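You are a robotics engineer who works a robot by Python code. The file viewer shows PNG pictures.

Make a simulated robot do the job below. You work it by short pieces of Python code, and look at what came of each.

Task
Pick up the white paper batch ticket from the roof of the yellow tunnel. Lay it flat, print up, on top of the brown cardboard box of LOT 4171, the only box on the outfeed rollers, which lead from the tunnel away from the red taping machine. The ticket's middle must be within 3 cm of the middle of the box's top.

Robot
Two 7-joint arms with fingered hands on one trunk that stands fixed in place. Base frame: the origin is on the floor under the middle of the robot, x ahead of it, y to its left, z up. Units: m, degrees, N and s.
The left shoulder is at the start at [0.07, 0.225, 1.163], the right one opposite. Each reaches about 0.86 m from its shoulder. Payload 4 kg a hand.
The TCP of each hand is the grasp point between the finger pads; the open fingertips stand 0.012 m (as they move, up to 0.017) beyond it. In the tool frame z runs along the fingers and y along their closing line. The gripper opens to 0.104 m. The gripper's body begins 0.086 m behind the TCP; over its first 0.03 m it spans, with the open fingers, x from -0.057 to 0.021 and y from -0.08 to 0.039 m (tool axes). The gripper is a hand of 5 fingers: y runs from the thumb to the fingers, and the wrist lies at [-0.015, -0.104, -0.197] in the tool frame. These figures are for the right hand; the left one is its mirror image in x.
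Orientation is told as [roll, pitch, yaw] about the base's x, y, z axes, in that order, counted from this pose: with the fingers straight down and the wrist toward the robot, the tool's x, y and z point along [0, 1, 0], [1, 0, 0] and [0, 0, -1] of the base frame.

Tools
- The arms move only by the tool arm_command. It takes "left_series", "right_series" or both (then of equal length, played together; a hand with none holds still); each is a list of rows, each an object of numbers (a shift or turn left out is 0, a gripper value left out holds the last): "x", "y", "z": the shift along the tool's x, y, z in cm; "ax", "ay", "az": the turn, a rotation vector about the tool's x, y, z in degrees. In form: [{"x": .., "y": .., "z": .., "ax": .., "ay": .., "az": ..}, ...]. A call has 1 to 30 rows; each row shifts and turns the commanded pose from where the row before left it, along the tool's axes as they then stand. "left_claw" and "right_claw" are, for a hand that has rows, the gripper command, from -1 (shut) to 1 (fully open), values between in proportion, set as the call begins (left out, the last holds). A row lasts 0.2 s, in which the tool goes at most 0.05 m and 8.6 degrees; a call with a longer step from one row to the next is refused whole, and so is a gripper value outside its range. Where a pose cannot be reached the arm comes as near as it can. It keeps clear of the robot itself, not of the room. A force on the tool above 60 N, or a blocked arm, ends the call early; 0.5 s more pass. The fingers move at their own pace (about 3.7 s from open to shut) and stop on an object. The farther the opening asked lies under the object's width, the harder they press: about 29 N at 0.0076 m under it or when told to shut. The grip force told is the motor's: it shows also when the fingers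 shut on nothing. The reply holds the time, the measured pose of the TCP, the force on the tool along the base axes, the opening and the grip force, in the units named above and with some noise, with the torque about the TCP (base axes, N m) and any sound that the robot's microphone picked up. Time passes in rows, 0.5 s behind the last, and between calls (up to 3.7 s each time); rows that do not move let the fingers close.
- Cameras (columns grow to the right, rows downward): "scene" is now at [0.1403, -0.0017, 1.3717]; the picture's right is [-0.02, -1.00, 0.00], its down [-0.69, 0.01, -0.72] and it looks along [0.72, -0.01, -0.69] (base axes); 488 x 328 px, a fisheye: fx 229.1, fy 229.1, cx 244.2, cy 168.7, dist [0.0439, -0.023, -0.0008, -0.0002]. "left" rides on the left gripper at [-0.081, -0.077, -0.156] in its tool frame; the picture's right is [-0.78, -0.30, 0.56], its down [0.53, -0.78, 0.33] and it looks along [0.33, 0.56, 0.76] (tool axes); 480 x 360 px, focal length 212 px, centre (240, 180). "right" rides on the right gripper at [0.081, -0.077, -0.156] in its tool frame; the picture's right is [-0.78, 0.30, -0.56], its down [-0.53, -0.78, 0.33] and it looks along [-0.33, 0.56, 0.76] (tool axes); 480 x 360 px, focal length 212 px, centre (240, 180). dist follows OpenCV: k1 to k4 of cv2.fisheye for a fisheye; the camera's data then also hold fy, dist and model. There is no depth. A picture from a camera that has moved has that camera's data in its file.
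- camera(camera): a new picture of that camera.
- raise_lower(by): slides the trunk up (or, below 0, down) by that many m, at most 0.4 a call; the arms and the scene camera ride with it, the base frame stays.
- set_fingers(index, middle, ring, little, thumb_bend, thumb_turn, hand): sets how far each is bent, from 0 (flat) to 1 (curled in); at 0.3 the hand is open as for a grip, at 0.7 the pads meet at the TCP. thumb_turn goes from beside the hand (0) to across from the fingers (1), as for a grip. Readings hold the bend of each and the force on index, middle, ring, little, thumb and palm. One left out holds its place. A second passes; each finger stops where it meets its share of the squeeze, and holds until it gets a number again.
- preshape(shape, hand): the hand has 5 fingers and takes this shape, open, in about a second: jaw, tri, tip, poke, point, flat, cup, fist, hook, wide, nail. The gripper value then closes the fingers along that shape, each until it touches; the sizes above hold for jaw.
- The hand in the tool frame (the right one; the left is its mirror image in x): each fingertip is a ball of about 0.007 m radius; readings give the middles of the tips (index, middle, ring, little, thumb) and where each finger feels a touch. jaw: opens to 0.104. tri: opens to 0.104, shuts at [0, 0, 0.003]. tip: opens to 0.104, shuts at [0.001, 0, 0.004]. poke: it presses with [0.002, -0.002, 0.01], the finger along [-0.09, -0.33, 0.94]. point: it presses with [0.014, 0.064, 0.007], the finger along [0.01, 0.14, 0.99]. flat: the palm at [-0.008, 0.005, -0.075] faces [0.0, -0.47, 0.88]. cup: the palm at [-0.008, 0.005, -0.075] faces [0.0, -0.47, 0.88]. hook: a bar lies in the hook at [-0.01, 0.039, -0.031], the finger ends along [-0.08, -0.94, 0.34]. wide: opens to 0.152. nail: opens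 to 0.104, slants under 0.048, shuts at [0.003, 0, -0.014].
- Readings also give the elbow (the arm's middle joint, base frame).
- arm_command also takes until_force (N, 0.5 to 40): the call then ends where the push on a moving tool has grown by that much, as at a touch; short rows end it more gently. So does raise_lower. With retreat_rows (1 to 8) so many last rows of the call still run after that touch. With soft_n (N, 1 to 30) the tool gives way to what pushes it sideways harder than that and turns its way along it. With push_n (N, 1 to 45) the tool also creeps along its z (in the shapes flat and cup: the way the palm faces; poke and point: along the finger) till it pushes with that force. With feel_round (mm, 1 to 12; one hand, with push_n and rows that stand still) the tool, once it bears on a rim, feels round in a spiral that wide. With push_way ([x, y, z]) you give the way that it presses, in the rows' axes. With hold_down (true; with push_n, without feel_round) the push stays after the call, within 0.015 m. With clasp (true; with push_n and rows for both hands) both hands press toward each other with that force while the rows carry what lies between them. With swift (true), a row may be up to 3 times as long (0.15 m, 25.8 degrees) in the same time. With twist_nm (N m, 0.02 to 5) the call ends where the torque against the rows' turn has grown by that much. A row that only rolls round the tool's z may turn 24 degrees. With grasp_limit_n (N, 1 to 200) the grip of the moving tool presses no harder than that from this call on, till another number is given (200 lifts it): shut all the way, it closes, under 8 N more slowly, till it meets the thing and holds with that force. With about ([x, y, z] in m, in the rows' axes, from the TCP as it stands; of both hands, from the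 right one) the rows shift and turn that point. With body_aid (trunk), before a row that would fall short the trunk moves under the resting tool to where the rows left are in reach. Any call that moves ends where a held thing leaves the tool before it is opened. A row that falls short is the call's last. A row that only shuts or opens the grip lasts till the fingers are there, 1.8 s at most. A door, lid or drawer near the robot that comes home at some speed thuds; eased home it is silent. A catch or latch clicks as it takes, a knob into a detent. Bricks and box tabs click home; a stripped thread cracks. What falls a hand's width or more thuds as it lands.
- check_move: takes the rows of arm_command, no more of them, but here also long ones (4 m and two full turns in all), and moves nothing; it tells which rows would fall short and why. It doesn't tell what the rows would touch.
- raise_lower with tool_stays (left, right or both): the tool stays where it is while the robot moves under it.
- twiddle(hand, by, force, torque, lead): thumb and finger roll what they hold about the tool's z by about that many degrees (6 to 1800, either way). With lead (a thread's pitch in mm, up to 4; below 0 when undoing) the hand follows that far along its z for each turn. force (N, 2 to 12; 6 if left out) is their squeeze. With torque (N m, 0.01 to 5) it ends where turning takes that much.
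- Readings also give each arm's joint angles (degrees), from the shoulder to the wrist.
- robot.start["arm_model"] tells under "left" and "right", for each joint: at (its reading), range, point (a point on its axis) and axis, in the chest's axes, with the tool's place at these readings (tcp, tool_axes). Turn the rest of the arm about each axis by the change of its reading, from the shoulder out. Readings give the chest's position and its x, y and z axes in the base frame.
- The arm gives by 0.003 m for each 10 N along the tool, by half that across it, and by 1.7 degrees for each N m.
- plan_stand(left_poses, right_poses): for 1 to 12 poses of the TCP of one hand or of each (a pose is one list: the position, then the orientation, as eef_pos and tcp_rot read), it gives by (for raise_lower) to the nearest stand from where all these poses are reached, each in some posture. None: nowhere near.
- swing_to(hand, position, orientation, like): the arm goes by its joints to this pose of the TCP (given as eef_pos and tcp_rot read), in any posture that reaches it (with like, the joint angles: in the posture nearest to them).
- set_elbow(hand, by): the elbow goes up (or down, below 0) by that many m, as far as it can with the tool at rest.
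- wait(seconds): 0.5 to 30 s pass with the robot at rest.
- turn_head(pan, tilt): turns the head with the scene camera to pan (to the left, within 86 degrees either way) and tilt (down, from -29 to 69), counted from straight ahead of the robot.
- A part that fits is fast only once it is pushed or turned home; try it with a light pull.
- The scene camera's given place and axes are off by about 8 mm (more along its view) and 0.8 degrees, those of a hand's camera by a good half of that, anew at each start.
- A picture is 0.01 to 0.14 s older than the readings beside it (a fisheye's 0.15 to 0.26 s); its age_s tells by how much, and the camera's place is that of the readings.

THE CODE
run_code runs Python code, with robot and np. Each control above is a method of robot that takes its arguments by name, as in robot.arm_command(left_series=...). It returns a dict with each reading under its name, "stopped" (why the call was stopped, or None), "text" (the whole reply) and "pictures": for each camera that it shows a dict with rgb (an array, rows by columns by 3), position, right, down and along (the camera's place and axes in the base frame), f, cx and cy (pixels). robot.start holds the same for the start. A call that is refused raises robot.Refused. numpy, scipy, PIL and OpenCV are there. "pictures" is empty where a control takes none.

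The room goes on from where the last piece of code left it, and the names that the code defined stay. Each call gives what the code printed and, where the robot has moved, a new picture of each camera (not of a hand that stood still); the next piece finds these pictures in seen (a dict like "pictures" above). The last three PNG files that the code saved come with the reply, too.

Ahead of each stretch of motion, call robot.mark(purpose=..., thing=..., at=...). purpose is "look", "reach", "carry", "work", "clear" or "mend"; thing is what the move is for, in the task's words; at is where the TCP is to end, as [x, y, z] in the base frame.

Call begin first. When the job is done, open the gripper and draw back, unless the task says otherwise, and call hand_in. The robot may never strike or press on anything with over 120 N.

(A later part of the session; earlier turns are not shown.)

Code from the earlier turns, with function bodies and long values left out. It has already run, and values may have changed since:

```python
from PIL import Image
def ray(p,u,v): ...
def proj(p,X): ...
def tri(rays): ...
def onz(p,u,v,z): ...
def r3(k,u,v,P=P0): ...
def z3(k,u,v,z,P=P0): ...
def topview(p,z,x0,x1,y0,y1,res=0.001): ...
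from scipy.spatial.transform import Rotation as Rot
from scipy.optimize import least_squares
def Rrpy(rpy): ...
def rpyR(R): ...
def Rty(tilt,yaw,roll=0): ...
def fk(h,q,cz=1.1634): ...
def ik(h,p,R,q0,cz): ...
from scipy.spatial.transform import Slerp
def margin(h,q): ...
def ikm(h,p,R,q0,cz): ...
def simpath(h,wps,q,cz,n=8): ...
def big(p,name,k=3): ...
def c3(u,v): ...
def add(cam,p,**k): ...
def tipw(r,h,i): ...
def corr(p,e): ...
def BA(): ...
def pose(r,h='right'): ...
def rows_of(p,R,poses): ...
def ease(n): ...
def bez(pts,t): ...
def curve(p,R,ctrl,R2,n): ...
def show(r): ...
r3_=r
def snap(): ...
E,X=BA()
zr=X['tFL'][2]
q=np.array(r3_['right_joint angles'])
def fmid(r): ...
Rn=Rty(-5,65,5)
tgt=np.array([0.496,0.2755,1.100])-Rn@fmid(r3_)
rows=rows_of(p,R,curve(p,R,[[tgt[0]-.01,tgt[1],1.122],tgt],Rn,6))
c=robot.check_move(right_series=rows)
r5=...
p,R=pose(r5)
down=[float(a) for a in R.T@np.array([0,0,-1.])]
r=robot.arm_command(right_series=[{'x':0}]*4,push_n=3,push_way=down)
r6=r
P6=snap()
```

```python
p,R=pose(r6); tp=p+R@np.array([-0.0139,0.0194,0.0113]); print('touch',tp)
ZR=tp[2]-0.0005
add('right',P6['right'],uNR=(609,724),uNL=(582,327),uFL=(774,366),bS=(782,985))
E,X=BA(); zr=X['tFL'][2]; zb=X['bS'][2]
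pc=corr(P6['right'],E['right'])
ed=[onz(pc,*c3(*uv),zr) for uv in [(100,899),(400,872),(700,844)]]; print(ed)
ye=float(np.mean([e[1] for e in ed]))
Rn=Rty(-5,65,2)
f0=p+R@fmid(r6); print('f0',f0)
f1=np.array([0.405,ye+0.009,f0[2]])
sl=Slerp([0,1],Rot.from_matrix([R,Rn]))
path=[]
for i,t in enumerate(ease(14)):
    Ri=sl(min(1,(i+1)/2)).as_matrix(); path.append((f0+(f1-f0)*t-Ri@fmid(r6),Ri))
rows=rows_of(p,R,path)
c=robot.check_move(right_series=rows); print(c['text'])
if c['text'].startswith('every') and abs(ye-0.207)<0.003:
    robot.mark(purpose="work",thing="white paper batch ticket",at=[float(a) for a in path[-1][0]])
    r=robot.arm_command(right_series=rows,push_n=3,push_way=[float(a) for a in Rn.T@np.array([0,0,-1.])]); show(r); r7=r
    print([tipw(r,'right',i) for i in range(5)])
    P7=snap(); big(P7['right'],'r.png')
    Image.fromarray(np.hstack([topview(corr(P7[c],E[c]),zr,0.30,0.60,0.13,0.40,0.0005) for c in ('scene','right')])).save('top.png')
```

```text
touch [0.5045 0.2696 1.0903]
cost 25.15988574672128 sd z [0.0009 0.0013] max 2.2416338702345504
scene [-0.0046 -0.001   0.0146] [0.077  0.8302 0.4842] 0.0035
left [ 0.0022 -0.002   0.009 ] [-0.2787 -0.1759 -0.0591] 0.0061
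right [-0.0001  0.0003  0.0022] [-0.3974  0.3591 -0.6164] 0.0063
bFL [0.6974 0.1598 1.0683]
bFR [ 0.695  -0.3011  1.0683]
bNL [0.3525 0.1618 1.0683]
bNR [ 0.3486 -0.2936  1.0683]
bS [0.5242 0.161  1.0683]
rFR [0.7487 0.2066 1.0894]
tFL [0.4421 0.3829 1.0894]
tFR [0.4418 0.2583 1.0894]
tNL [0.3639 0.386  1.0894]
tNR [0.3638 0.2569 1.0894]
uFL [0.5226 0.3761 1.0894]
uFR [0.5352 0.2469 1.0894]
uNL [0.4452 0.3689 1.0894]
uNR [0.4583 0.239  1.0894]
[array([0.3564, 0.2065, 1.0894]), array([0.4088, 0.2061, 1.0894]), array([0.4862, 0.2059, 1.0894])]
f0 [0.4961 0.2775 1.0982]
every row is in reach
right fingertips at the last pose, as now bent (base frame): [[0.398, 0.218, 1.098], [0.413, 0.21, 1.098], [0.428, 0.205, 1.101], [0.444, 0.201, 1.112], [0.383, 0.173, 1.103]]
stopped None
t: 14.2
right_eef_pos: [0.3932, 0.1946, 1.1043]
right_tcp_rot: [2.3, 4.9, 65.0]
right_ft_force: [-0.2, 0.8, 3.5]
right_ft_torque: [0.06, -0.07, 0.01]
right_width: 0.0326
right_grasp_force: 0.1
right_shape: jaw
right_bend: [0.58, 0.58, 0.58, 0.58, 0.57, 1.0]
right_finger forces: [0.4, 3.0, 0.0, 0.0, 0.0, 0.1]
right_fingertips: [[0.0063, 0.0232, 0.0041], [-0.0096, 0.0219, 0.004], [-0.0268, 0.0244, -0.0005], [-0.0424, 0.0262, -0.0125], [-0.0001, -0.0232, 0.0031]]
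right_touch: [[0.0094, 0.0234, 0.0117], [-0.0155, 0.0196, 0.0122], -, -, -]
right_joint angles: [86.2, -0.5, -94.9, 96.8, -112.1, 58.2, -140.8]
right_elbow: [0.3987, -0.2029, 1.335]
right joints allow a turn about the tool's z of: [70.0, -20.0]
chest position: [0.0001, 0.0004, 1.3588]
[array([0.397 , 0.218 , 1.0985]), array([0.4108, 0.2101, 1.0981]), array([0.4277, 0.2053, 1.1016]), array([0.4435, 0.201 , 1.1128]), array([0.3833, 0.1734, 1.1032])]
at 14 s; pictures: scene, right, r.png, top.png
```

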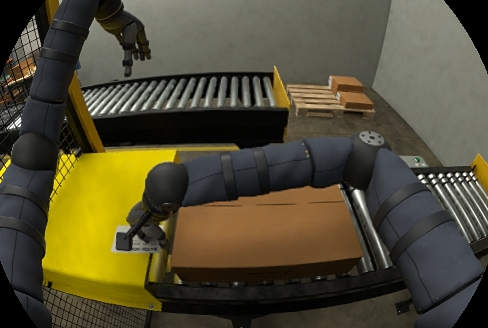

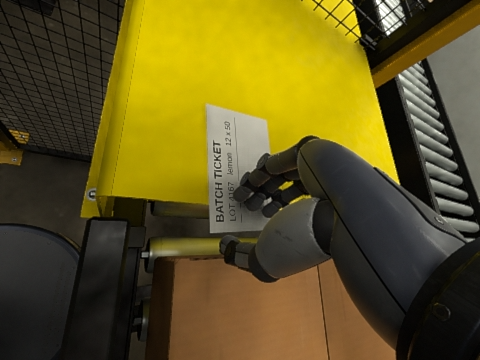

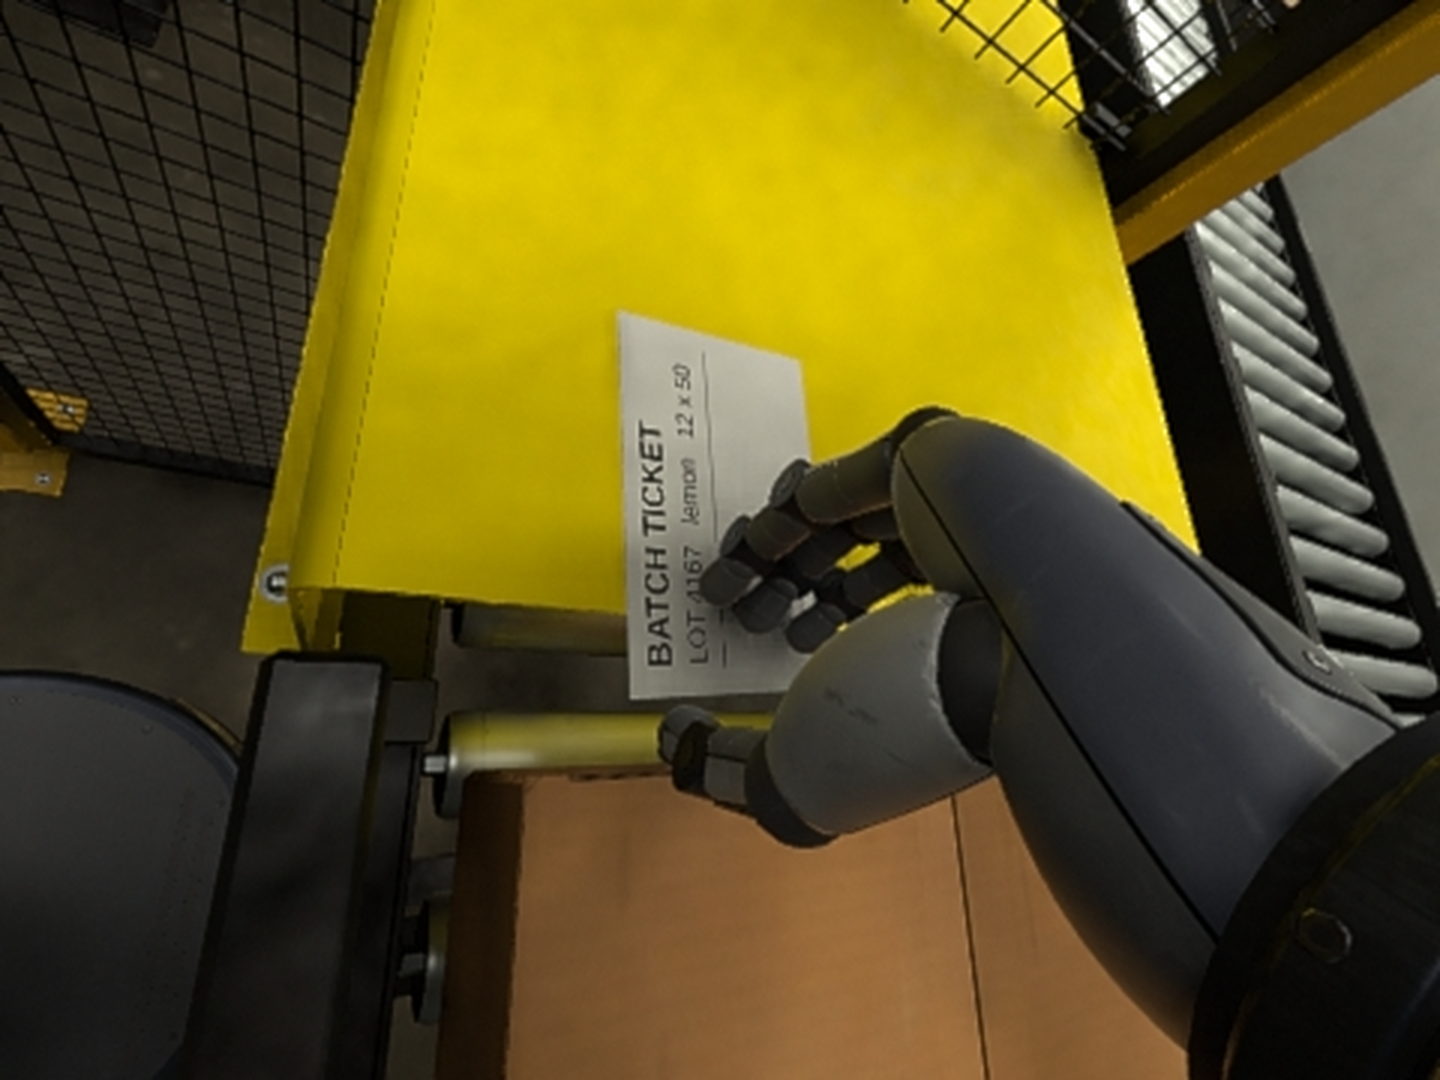

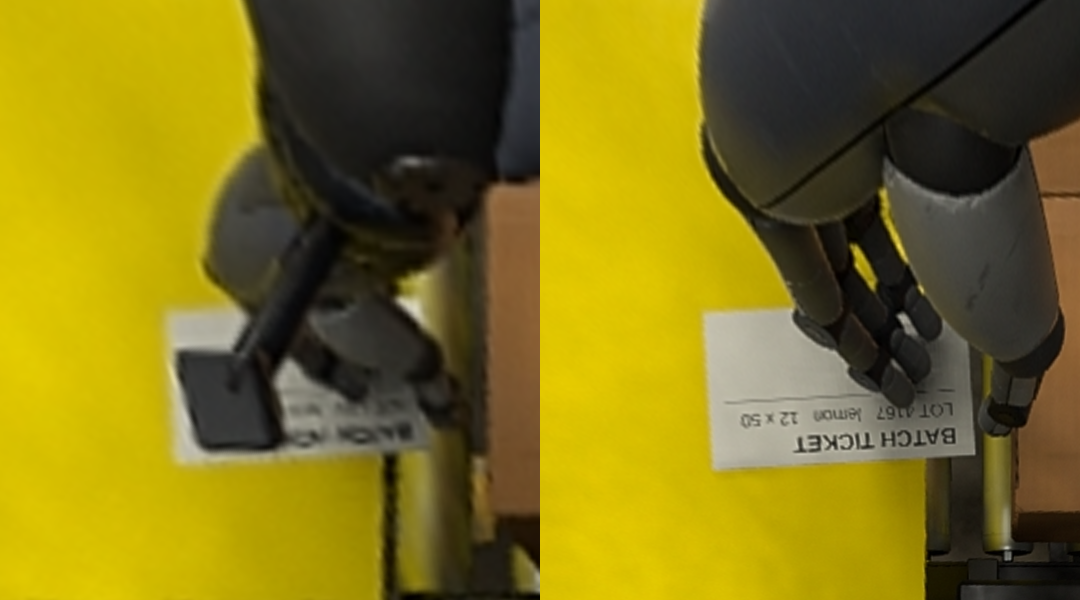

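```python
from scipy.interpolate import PchipInterpolator as PC
pc=corr(P7['right'],E['right'])
for uv in [(630,699),(617,309),(800,360),(780,692),(620,613),(350,590),(660,774)]: print(uv,onz(pc,*c3(*uv),zr if uv[1]<750 else zb))
p,R=pose(r7); fm=np.array([-0.002,0.0232,0.004]); f0=p+R@fm; print(f0)
W=np.array([[*f0,-4.9,65,2.3],
 [0.4055,0.2148,zr+0.0122,-4,68,2],
 [0.409,0.2145,zr+0.0130,2,77,1.5],
 [0.412,0.2135,zr+0.0130,15,84,1],
 [0.414,0.2145,zr+0.0125,30,87,0],
 [0.414,0.2250,zr+0.0175,42,88,0]])
T=[0,1,3,5.5,8,11]; ip=PC(T,W)
path=[]
for t in range(1,12):
    w=ip(t); Ri=Rty(*w[3:]); path.append((w[:3]-Ri@fm,Ri))
    print(t,[(path[-1][0]+Ri@np.array(a)-[0,0,zr]).round(4)[1:].tolist() for a in ([0,-0.0232,0.0031],[0,-0.0327,-0.0134],[-0.0268,0.0244,-0.0005],[-0.015,-0.104,-0.197])])
rows=rows_of(p,R,path)
c=robot.check_move(right_series=rows); print(c['text'])
if c['text'].startswith('every'):
    robot.mark(purpose="reach",thing="white paper batch ticket",at=[float(a) for a in path[-1][0]])
    r=robot.arm_command(right_series=rows); show(r); r8=r
    print(path[-1][0],[tipw(r,'right',i) for i in range(5)])
    P8=snap(); big(P8['right'],'r.png'); big(P8['scene'],'s.png')
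```

```text
(630, 699) [0.3729 0.1825 1.0894]
(617, 309) [0.3649 0.3141 1.0894]
(800, 360) [0.4443 0.3188 1.0894]
(780, 692) [0.4263 0.1857 1.0894]
(620, 613) [0.3691 0.2075 1.0894]
(350, 590) [0.2986 0.2073 1.0894]
(660, 774) [0.3926 0.1609 1.0683]
[0.4045 0.2145 1.0983]
1 [[0.1727, 0.0164], [0.1647, 0.0335], [0.2068, 0.0157], [0.1026, 0.221]]
2 [[0.1711, 0.0151], [0.1623, 0.0318], [0.2085, 0.0165], [0.0931, 0.2168]]
3 [[0.1697, 0.0123], [0.1598, 0.0285], [0.2099, 0.0169], [0.0797, 0.209]]
4 [[0.1689, 0.0086], [0.1576, 0.0239], [0.2106, 0.017], [0.0638, 0.1977]]
5 [[0.1686, 0.0041], [0.1559, 0.0183], [0.2109, 0.0172], [0.0461, 0.1824]]
6 [[0.1695, -0.0005], [0.1554, 0.0123], [0.2112, 0.0173], [0.03, 0.1647]]
7 [[0.1715, -0.0056], [0.156, 0.0055], [0.2115, 0.0172], [0.0147, 0.1434]]
8 [[0.174, -0.0099], [0.1576, -0.0004], [0.212, 0.017], [0.0034, 0.123]]
9 [[0.1778, -0.0124], [0.1606, -0.0042], [0.2137, 0.0176], [-0.0028, 0.1064]]
10 [[0.1834, -0.0133], [0.1657, -0.0063], [0.2173, 0.0193], [-0.0051, 0.0925]]
11 [[0.19, -0.0129], [0.1719, -0.007], [0.222, 0.0216], [-0.0043, 0.0818]]
every row is in reach
right fingertips at the last pose, as now bent (base frame): [[0.407, 0.226, 1.105], [0.423, 0.224, 1.105], [0.44, 0.222, 1.109], [0.454, 0.215, 1.119], [0.411, 0.19, 1.075]]
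stopped None
t: 17.0
right_eef_pos: [0.4111, 0.2054, 1.0927]
right_tcp_rot: [0.3, -42.0, 87.6]
right_ft_force: [1.0, -1.0, -0.5]
right_ft_torque: [-0.02, 0.0, 0.04]
right_width: 0.033
right_grasp_force: 0.2
right_shape: jaw
right_bend: [0.58, 0.58, 0.58, 0.58, 0.57, 1.0]
right_finger forces: [0.0, 0.1, 0.0, 0.0, 0.0, 0.1]
right_fingertips: [[0.0063, 0.0232, 0.0041], [-0.0121, 0.0228, 0.0032], [-0.0268, 0.0244, -0.0005], [-0.0424, 0.0262, -0.0125], [-0.0001, -0.0232, 0.0031]]
right_joint angles: [74.9, 15.7, -106.3, 96.9, -122.6, -7.0, -165.2]
right_elbow: [0.3805, -0.2932, 1.2701]
right joints allow a turn about the tool's z of: [50.0, -90.0]
chest position: [0.0008, 0.0001, 1.3596]
[0.4113 0.2052 1.0943] [array([0.4056, 0.2256, 1.1052]), array([0.424 , 0.224 , 1.1055]), array([0.4386, 0.2222, 1.1093]), array([0.454 , 0.2149, 1.1194]), array([0.4105, 0.1902, 1.0749])]
at 17 s; pictures: scene, right, r.png, s.png
```

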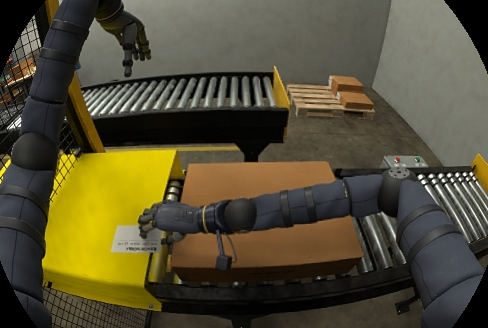

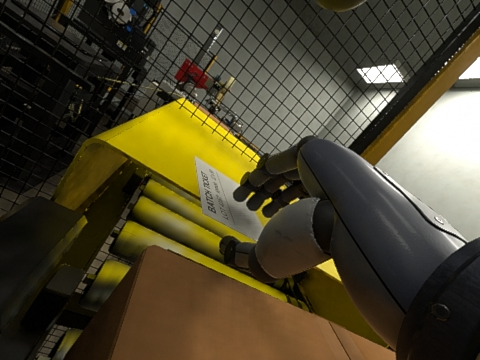

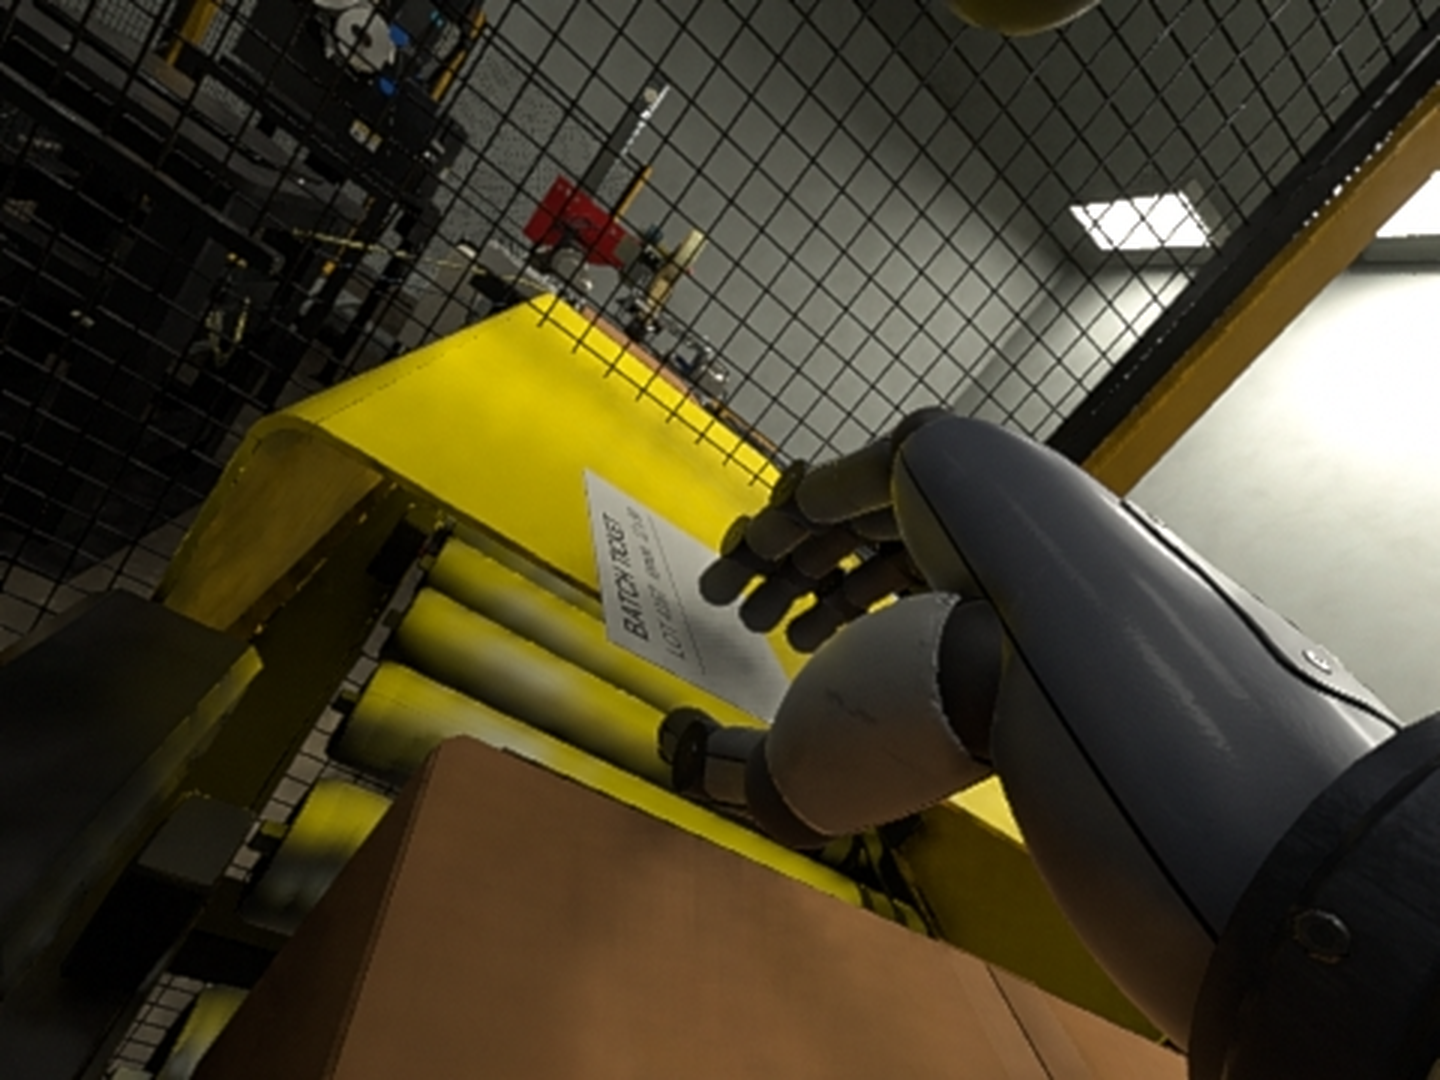

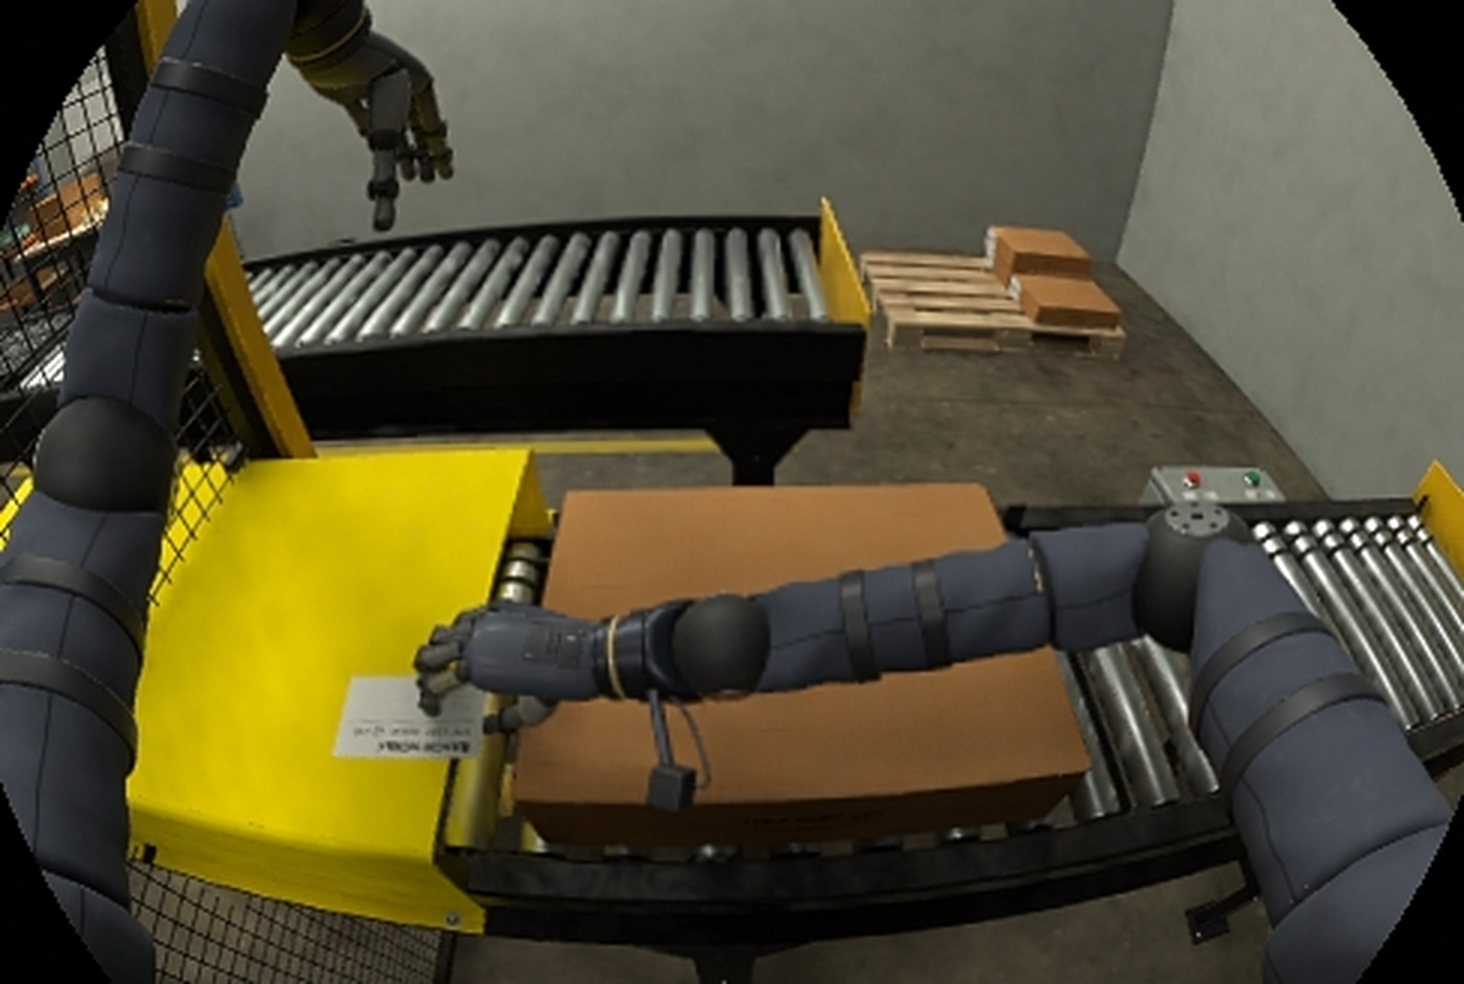

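```python
pa=corr(P7['right'],E['right']); pb=corr(P8['right'],E['right'])
c1=tri([ray(pa,*c3(630,699)),ray(pb,*c3(607,640))]); print(c1, tri([ray(pa,*c3(617,309)),ray(pb,*c3(584,467))]))
p,R=pose(r8); tgt=np.array([0.411,0.2005,1.0975])
path=[(p+(tgt-p)*t,R) for t in (0.1,0.35,0.65,0.9,1,1,1,1)]
if abs(c1[0][1]-0.1825)<0.004:
    robot.mark(purpose="reach",thing="white paper batch ticket",at=[float(a) for a in tgt])
    r=robot.arm_command(right_series=rows_of(p,R,path),right_claw=-1,grasp_limit_n=8); show(r); r9=r
    print([tipw(r,'right',i) for i in range(5)])
    P9=snap(); big(P9['right'],'r.png'); big(P9['scene'],'s.png')
```

```text
(array([0.3725, 0.1825, 1.0903]), [np.float64(8.697478131239756e-05), np.float64(8.697478131232747e-05)]) (array([0.3642, 0.3132, 1.0905]), [np.float64(0.00027894882552287613), np.float64(0.0002789488255228568)])
stopped None
t: 19.9
right_eef_pos: [0.4121, 0.2013, 1.0978]
right_tcp_rot: [0.2, -42.0, 87.8]
right_ft_force: [-0.4, 1.1, 1.1]
right_mean force: [-0.37, 0.46, 1.9]
right_ft_torque: [0.19, -0.04, 0.0]
right_width: 0.0085
right_grasp_force: 8.6
right_shape: jaw
right_bend: [0.7, 0.69, 0.71, 0.71, 0.64, 1.0]
right_finger forces: [4.1, 3.3, 1.2, 0.0, 7.3, 0.0]
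right_fingertips: [[0.0055, 0.0066, 0.0029], [-0.012, 0.0085, 0.0031], [-0.0269, 0.0044, 0.0004], [-0.0428, 0.005, -0.0129], [0.0001, -0.0148, 0.003]]
right_touch: [[0.0072, 0.0036, 0.0082], [-0.012, 0.0061, 0.0108], [-0.0299, 0.0005, 0.0061], -, [0.001, -0.0126, -0.0076]]
right_joint angles: [74.7, 16.9, -104.8, 98.3, -128.7, -5.7, -159.6]
right_elbow: [0.3784, -0.303, 1.2699]
right joints allow a turn about the tool's z of: [50.0, -90.0]
chest position: [0.0005, 0.0002, 1.3579]
[array([0.4069, 0.2083, 1.1001]), array([0.4244, 0.2093, 1.1012]), array([0.4391, 0.2039, 1.1004]), array([0.4547, 0.1948, 1.1106]), array([0.4116, 0.1923, 1.0857])]
at 20 s; pictures: scene, right, r.png, s.png
```

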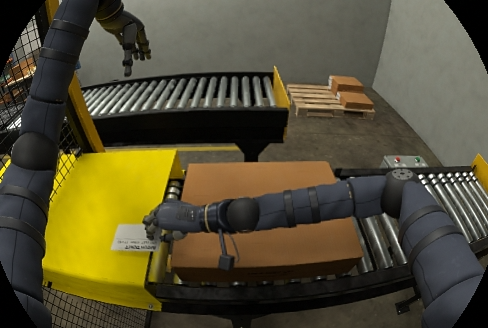

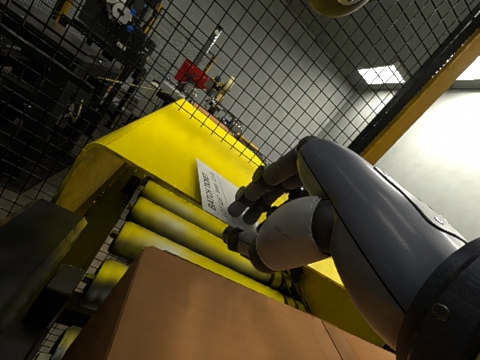

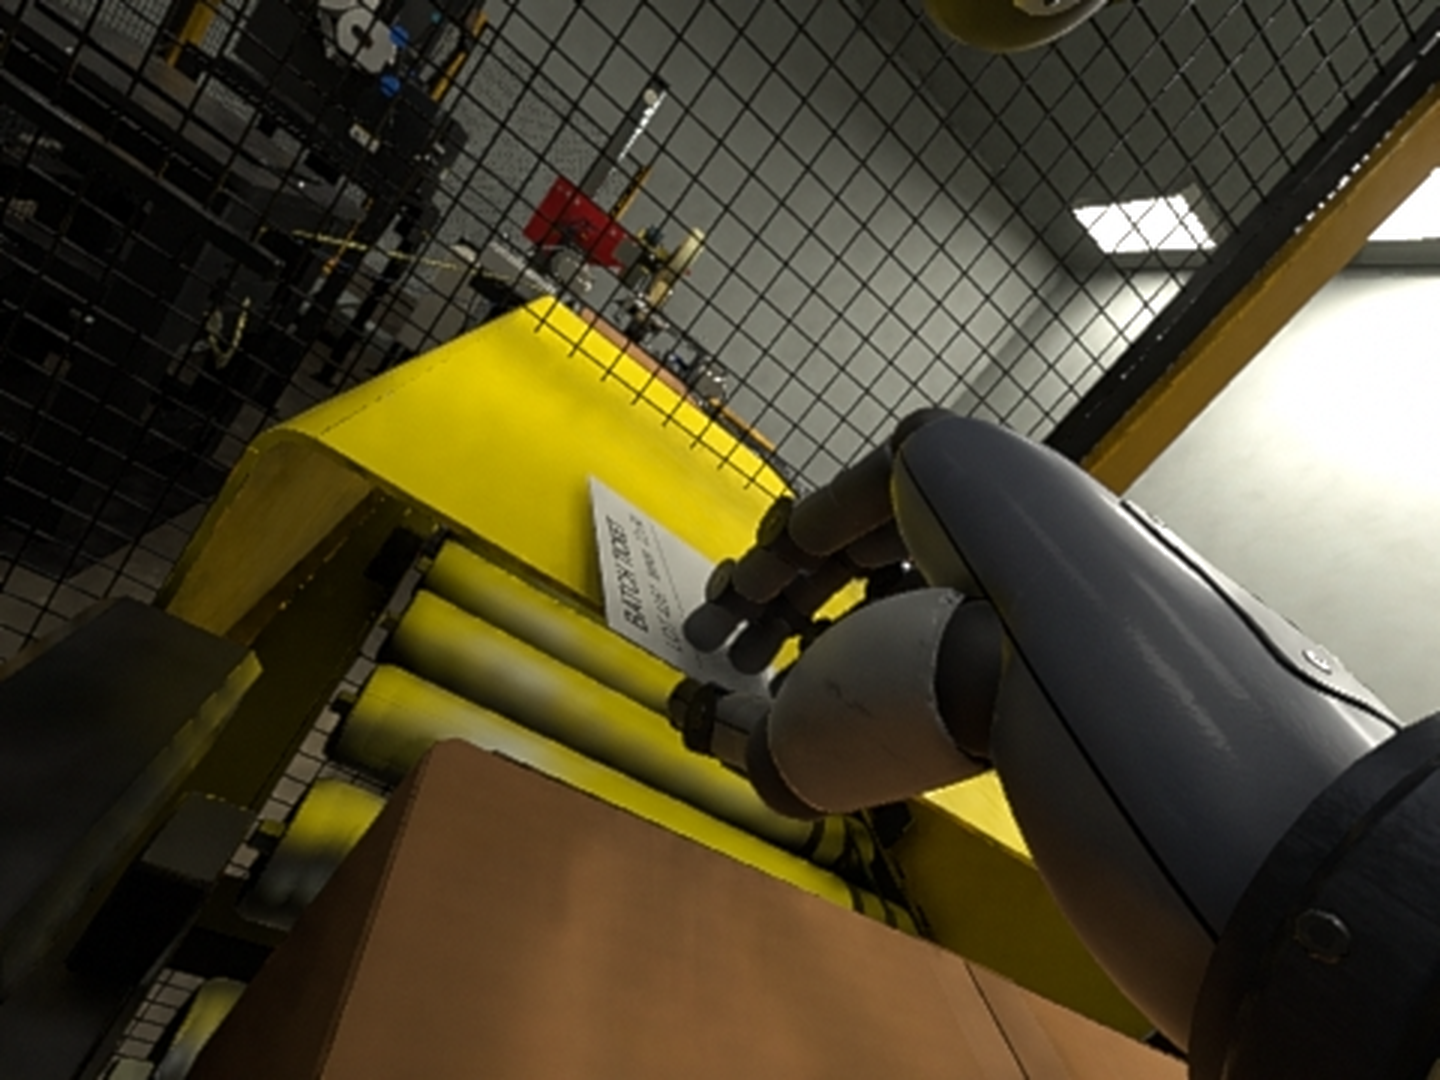

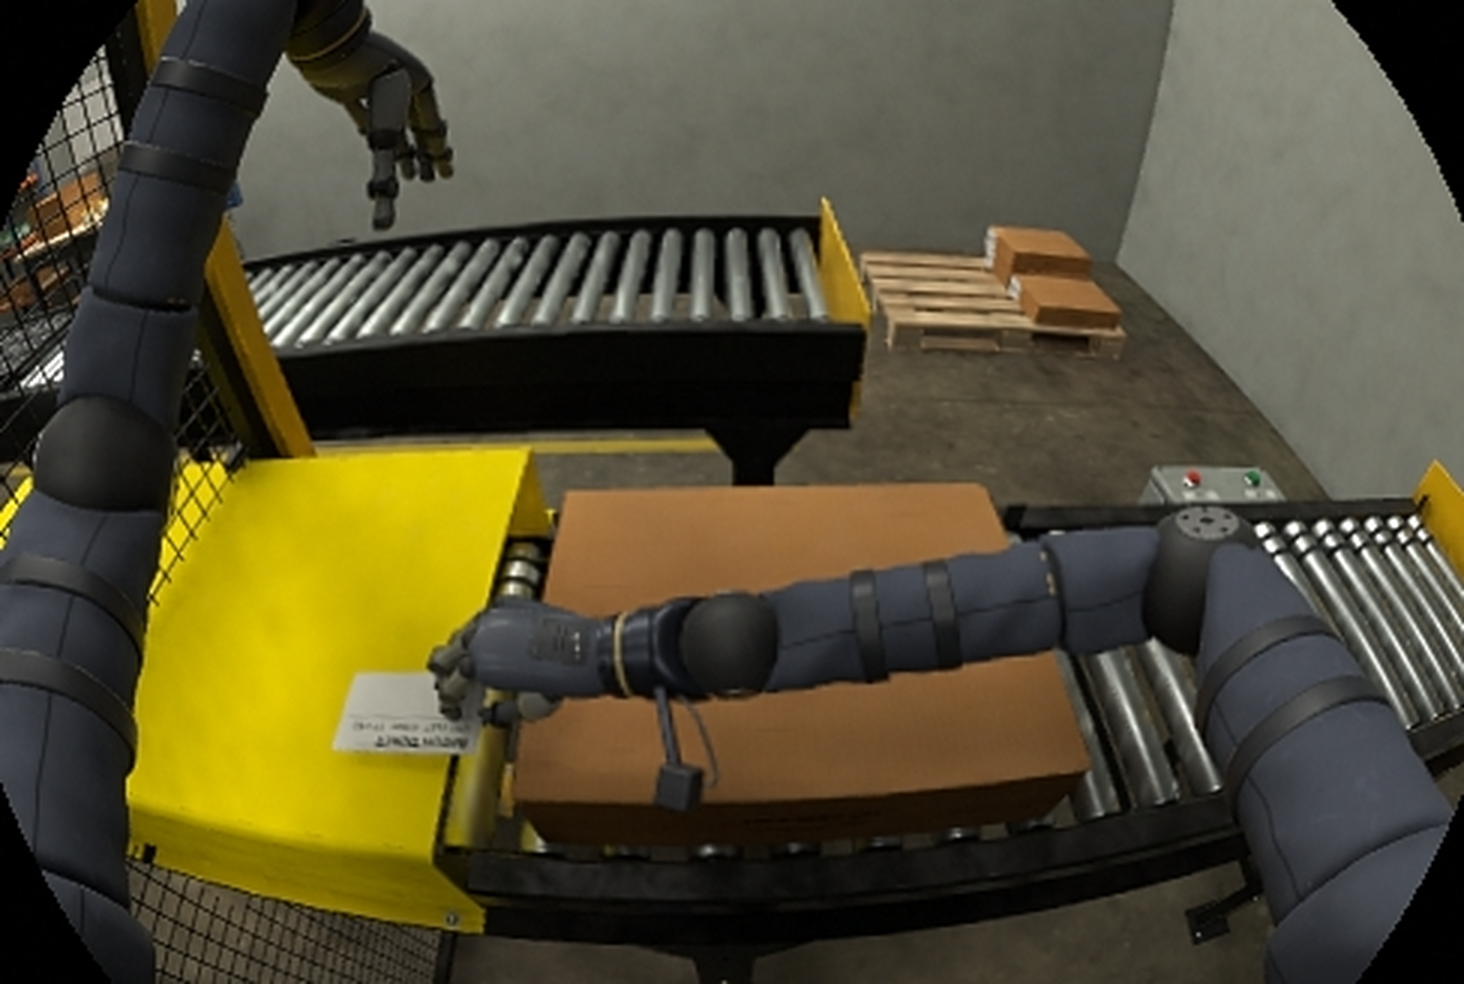

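```python
p,R=pose(r9)
piv=np.array([0.405,0.317,zr+0.0005]); ax=-np.array([np.cos(np.radians(3)),np.sin(np.radians(3)),0])
path=[(piv+Rot.from_rotvec(ax*np.radians(a)).apply(p-piv),R) for a in (1.5,4,7,10.5,14.5,19,24,29,34,39,43)]
path+=[(path[-1][0]+np.array([0,0.002,0.009]),R),(path[-1][0]+np.array([0,0.002,0.018]),R),(path[-1][0]+np.array([0,0.001,0.025]),R)]
print(path[0][0],path[-1][0])
rows=rows_of(p,R,path)
c=robot.check_move(right_series=rows); print(c['text'])
if c['text'].startswith('every') and path[0][0][2]>p[2]:
    robot.mark(purpose="carry",thing="white paper batch ticket",at=[float(a) for a in path[-1][0]])
    r=robot.arm_command(right_series=rows); show(r); r10=r
    P10=snap(); big(P10['right'],'r.png'); big(P10['scene'],'s.png')
```

```text
[0.4121 0.2015 1.1008] [0.4102 0.2388 1.1997]
every row is in reach
right fingertips at the last pose, as now bent (base frame): [[0.404, 0.246, 1.202], [0.422, 0.246, 1.203], [0.437, 0.24, 1.203], [0.453, 0.233, 1.212], [0.41, 0.229, 1.188]]
stopped None
t: 23.2
right_eef_pos: [0.4113, 0.238, 1.1993]
right_tcp_rot: [0.2, -41.6, 87.7]
right_ft_force: [0.1, 0.2, -0.8]
right_ft_torque: [0.0, 0.01, 0.0]
right_width: 0.0017
right_grasp_force: 8.6
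right_shape: jaw
right_bend: [0.71, 0.71, 0.71, 0.72, 0.67, 1.0]
right_finger forces: [3.4, 1.5, 0.3, 0.1, 5.2, 0.0]
right_fingertips: [[0.0062, 0.0032, 0.0039], [-0.0098, 0.0037, 0.0031], [-0.0268, 0.0021, 0.0007], [-0.0416, 0.0021, -0.0125], [-0.0001, -0.0082, 0.002]]
right_touch: [[0.0058, -0.0025, 0.0032], [-0.0105, -0.0032, 0.0018], -, -, [0.001, -0.0024, 0.0016]]
right_joint angles: [84.9, 12.5, -98.5, 101.0, -123.1, 3.2, -153.3]
right_elbow: [0.3948, -0.2787, 1.3281]
right joints allow a turn about the tool's z of: [50.0, -100.0]
chest position: [0.0006, 0.0003, 1.3579]
at 23 s; pictures: scene, right, r.png, s.png
```

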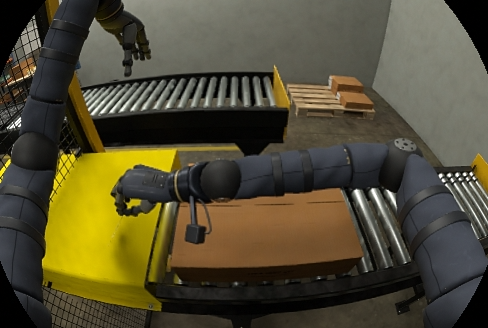

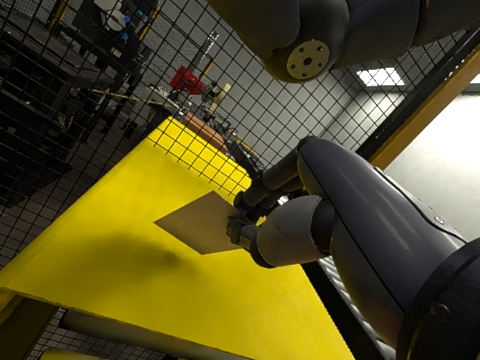

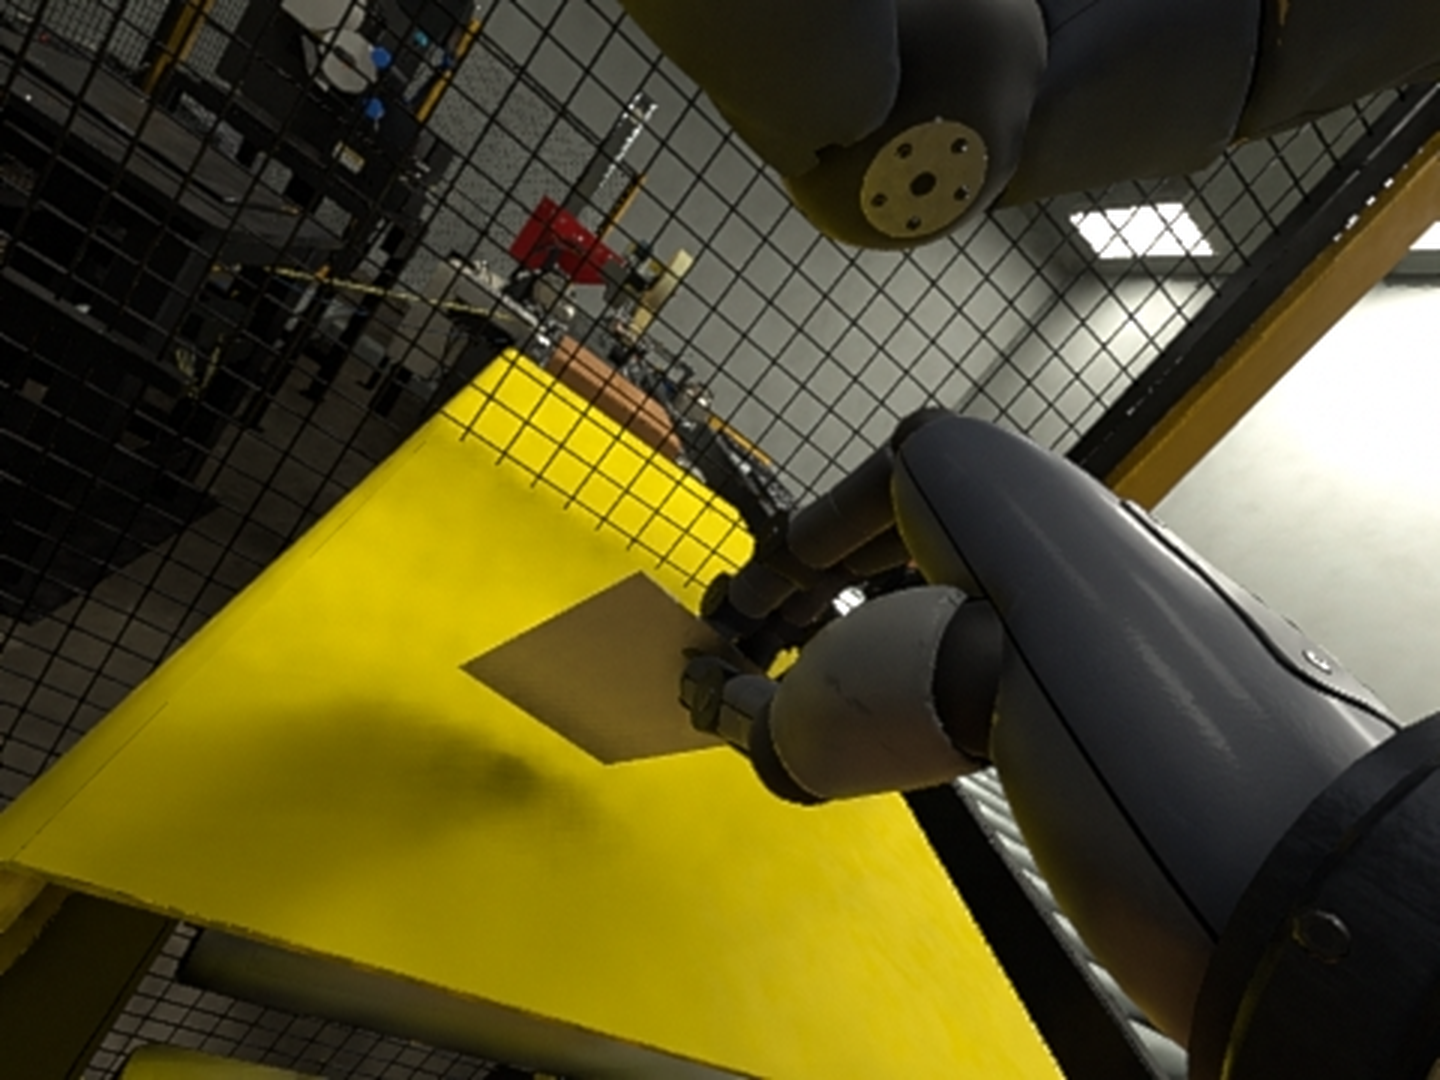

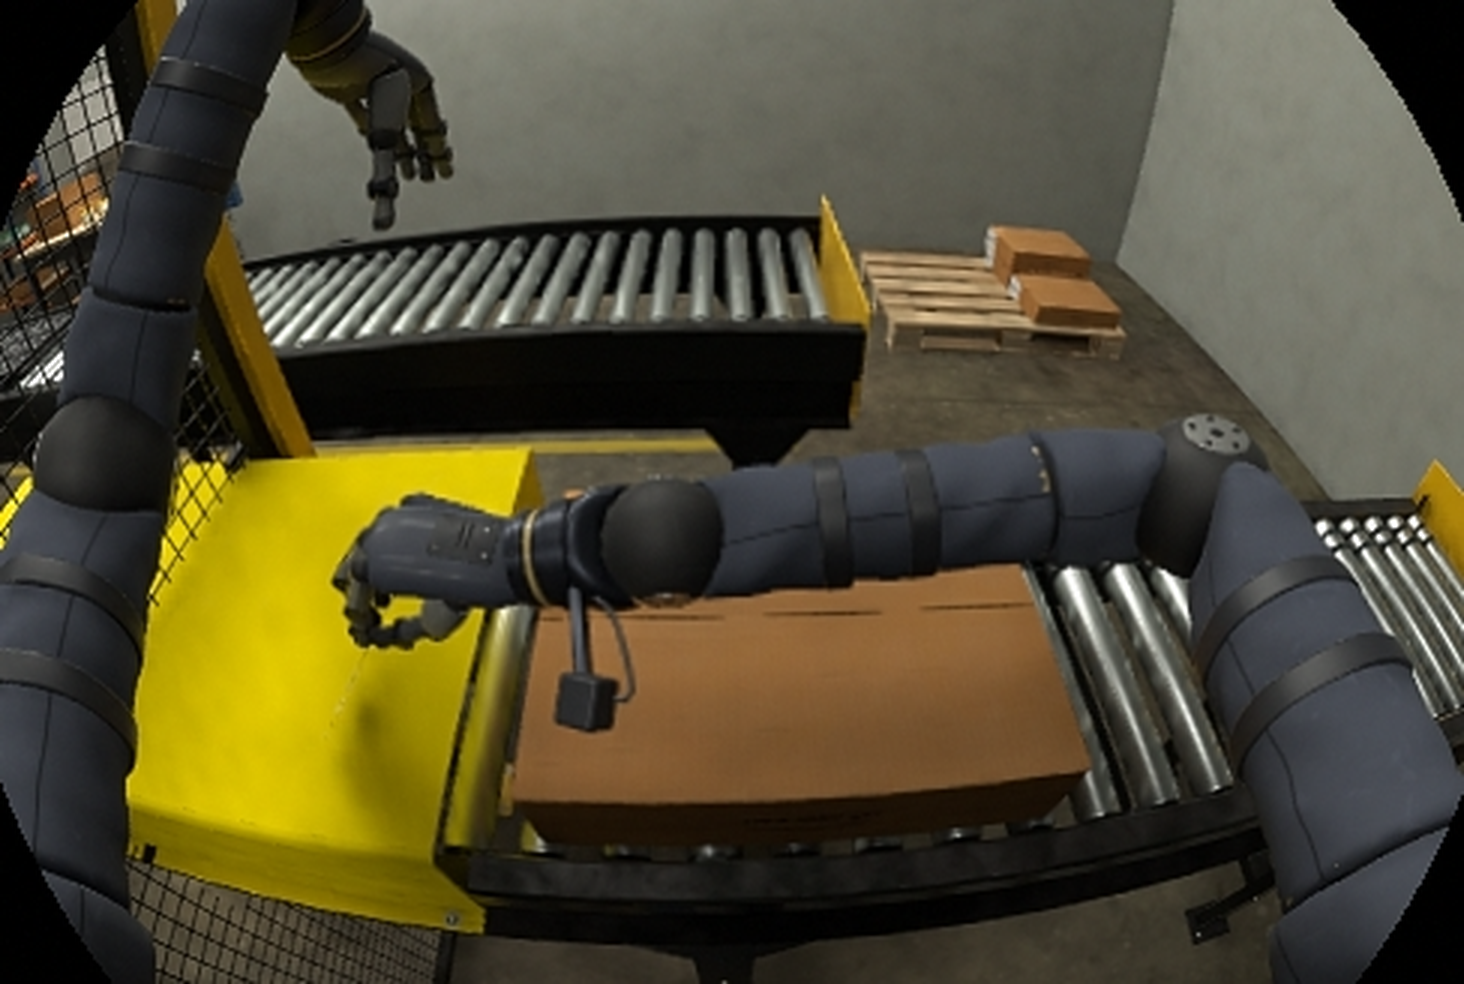

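```python
def fitcard(r,pic,obs,edge=None):
    p,R=pose(r); pc=corr(pic,E['right'])
    C=dict(NR=[0.04,0,0],FR=[-0.04,0,0],NL=[0.04,0,0.13],FL=[-0.04,0,0.13])
    def f(x):
        Q=Rot.from_rotvec(x[3:]).as_matrix(); res=[]
        for n,uv in obs.items(): res+=list(proj(pc,p+R@(x[:3]+Q@C[n]))-c3(*uv))
        res.append((Q[:,1]@(np.array([0,-0.0025,0.002])-x[:3]))/0.001)
        return np.array(res)
    o=least_squares(f,[0,-0.002,-0.012,0,0,0]); Q=Rot.from_rotvec(o.x[3:]).as_matrix()
    print(o.x[:3],np.degrees(o.x[3:]),o.fun.round(1))
    for n in C: print(n,o.x[:3]+Q@C[n],p+R@(o.x[:3]+Q@C[n]))
    return o.x[:3],Q
c0,Qc=fitcard(r10,P10['right'],dict(NL=(459,667),FL=(641,570),NR=(606,765)))
bc=np.mean([X[k] for k in ('bFL','bFR','bNL','bNR')],0); print('box centre',bc)
p,R=pose(r10); print(R@Qc)
for yaw in (65,72,80,88):
    u=np.array([np.cos(np.radians(yaw)),np.sin(np.radians(yaw)),0])
    wps=[([0.46,0.12,1.2],Rty(48,(88+yaw)/2)),(bc-0.03*u+[0,0,0.075],Rty(55,yaw)),(bc-0.05*u+[0,0,0.025],Rty(48,yaw)),(bc-0.09*u+[0,0,0.028],Rty(42,yaw)),(bc-0.12*u+[0,0,0.14],Rty(42,yaw))]
    print(yaw,robot.check_move(right_series=rows_of(p,R,wps))['text'].split('\n')[0][:200])
    simpath('right',wps,np.array(r10['right_joint angles']),1.358)
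```

```text
[ 0.0006 -0.0111 -0.0137] [-21.9841   0.9869 -57.1161] [ 2.5 -2.  -2.8  2.3  0.2  0.9 -1.4]
NR [ 0.0225 -0.0439 -0.0074] [0.3873 0.2012 1.1757]
FR [-0.0214  0.0218 -0.0201] [0.4328 0.2401 1.2287]
NL [ 0.0469 -0.004   0.1139] [0.3669 0.3124 1.1116]
FL [0.003  0.0617 0.1012] [0.4124 0.3513 1.1646]
box centre [ 0.5234 -0.0683  1.0683]
[[-0.569  -0.8072 -0.1569]
 [-0.4866  0.1767  0.8555]
 [-0.6629  0.5632 -0.4934]]
65 every row is in reach
[0.46 0.12 1.2 ] [  0. -48.  76.] [  72.   34.  -88.  112. -131.    4. -156.] 0.0 m 16 [[0.34, -0.39, 1.27], [0.42, -0.09, 1.25]]
[ 0.5107 -0.0955  1.1433] [ -0. -55.  65.] [  72.   61. -102.  107. -139.  -29. -151.] 0.0 m 21 [[0.23, -0.51, 1.3], [0.43, -0.3, 1.17]]
[ 0.5023 -0.1136  1.0933] [ -0. -48.  65.] [  73.   62. -107.  105. -144.  -28. -149.] 0.0 m 20 [[0.23, -0.51, 1.3], [0.42, -0.32, 1.15]]
[ 0.4853 -0.1498  1.0963] [ -0. -42.  65.] [  84.   67. -118.  109. -151.  -26. -140.] 0.0 m 13 [[0.21, -0.52, 1.33], [0.41, -0.35, 1.17]]
[ 0.4727 -0.177   1.2083] [ -0. -42.  65.] [ 124.   74. -143.  117. -162.  -27. -117.] 0.0 m 2 [[0.16, -0.54, 1.4], [0.4, -0.37, 1.28]]
72 every row is in reach
[0.46 0.12 1.2 ] [  0. -48.  80.] [  81.   33.  -99.  109. -126.   -6. -155.] 0.0 m 17 [[0.35, -0.39, 1.31], [0.44, -0.1, 1.25]]
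[ 0.5141 -0.0968  1.1433] [ -0. -55.  72.] [  85.   57. -117.  100. -141.  -40. -145.] 0.0 m 23 [[0.26, -0.49, 1.33], [0.46, -0.31, 1.17]]
[ 0.5079 -0.1158  1.0933] [  0. -48.  72.] [  85.   56. -122.   98. -145.  -39. -144.] 0.0 m 19 [[0.26, -0.49, 1.33], [0.46, -0.33, 1.15]]
[ 0.4956 -0.1539  1.0963] [  0. -42.  72.] [  95.   61. -131.  101. -150.  -38. -138.] 0.0 m 14 [[0.25, -0.51, 1.36], [0.45, -0.36, 1.17]]
[ 0.4863 -0.1824  1.2083] [  0. -42.  72.] [ 122.   68. -143.  108. -162.  -39. -117.] 0.0 m 2 [[0.19, -0.53, 1.41], [0.44, -0.39, 1.28]]
80 every row is in reach
[0.46 0.12 1.2 ] [ -0. -48.  84.] [  90.   31. -109.  106. -126.  -15. -151.] 0.0 m 21 [[0.36, -0.38, 1.35], [0.45, -0.1, 1.25]]
[ 0.5182 -0.0978  1.1433] [  0. -55.  80.] [  91.   51. -127.   92. -143.  -52. -140.] 0.0 m 20 [[0.29, -0.47, 1.35], [0.49, -0.32, 1.17]]
[ 0.5147 -0.1175  1.0933] [  0. -48.  80.] [  90.   50. -130.   89. -146.  -51. -140.] 0.0 m 17 [[0.29, -0.47, 1.35], [0.49, -0.33, 1.15]]
[ 0.5078 -0.1569  1.0963] [  0. -42.  80.] [  97.   54. -136.   91. -153.  -50. -134.] 0.0 m 11 [[0.28, -0.48, 1.37], [0.49, -0.37, 1.17]]
[ 0.5025 -0.1864  1.2083] [  0. -42.  80.] [ 118.   61. -142.   98. -161.  -51. -117.] 0.0 m 3 [[0.23, -0.51, 1.43], [0.48, -0.4, 1.28]]
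88 every row is in reach
[0.46 0.12 1.2 ] [ -0. -48.  88.] [  96.   28. -116.  103. -129.  -23. -145.] 0.0 m 27 [[0.37, -0.36, 1.38], [0.47, -0.1, 1.25]]
[ 0.5223 -0.0983  1.1433] [  0. -55.  88.] [  94.   44. -131.   83. -145.  -63. -135.] 0.0 m 16 [[0.32, -0.44, 1.36], [0.53, -0.32, 1.17]]
[ 0.5216 -0.1182  1.0933] [ -0. -48.  88.] [  91.   44. -133.   80. -150.  -62. -135.] 0.0 m 14 [[0.32, -0.44, 1.35], [0.53, -0.34, 1.15]]
[ 0.5202 -0.1582  1.0963] [  0. -42.  88.] [  97.   47. -137.   80. -155.  -61. -130.] 0.0 m 9 [[0.31, -0.46, 1.37], [0.53, -0.37, 1.17]]
[ 0.5192 -0.1882  1.2083] [  0. -42.  88.] [ 114.   53. -141.   86. -160.  -64. -117.] 0.0 m 4 [[0.26, -0.48, 1.43], [0.53, -0.4, 1.28]]
at 23 s; pictures: scene
```

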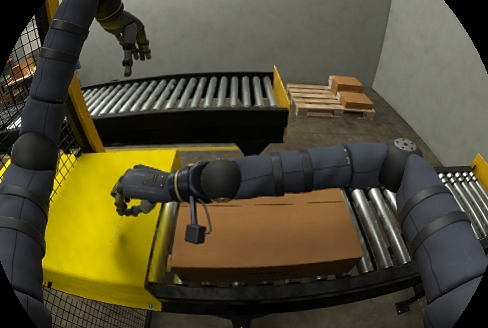

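```python
p,R=pose(r10); pc=corr(P10['right'],E['right'])
for uv in [(459,667),(641,570),(606,765),(725,745),(770,675)]:
    o,d=ray(pc,*c3(*uv)); o=R.T@(o-p); d=R.T@d; print(uv,o+d*(-0.0025-o[1])/d[1])
P11=snap()
Image.fromarray(P11['right']['rgb'][170:280,135:285]).resize((1200,880),Image.BICUBIC).point(lambda v:255*(v/255)**0.6).save('r.png')
Image.fromarray(P11['scene']['rgb'][180:270,85:175]).resize((900,900),Image.BICUBIC).save('s.png')
print(R.T@(corr(P11['scene'],E['scene'])['position']-p))
```

```text
(459, 667) [ 0.0459 -0.0025  0.1328]
(641, 570) [ 0.0398 -0.0025 -0.0218]
(606, 765) [-0.0481 -0.0025  0.1694]
(725, 745) [-0.0448 -0.0025  0.0563]
(770, 675) [-0.0112 -0.0025 -0.0115]
[ 0.2515  0.054  -0.4297]
at 23 s; pictures: r.png, s.png
```

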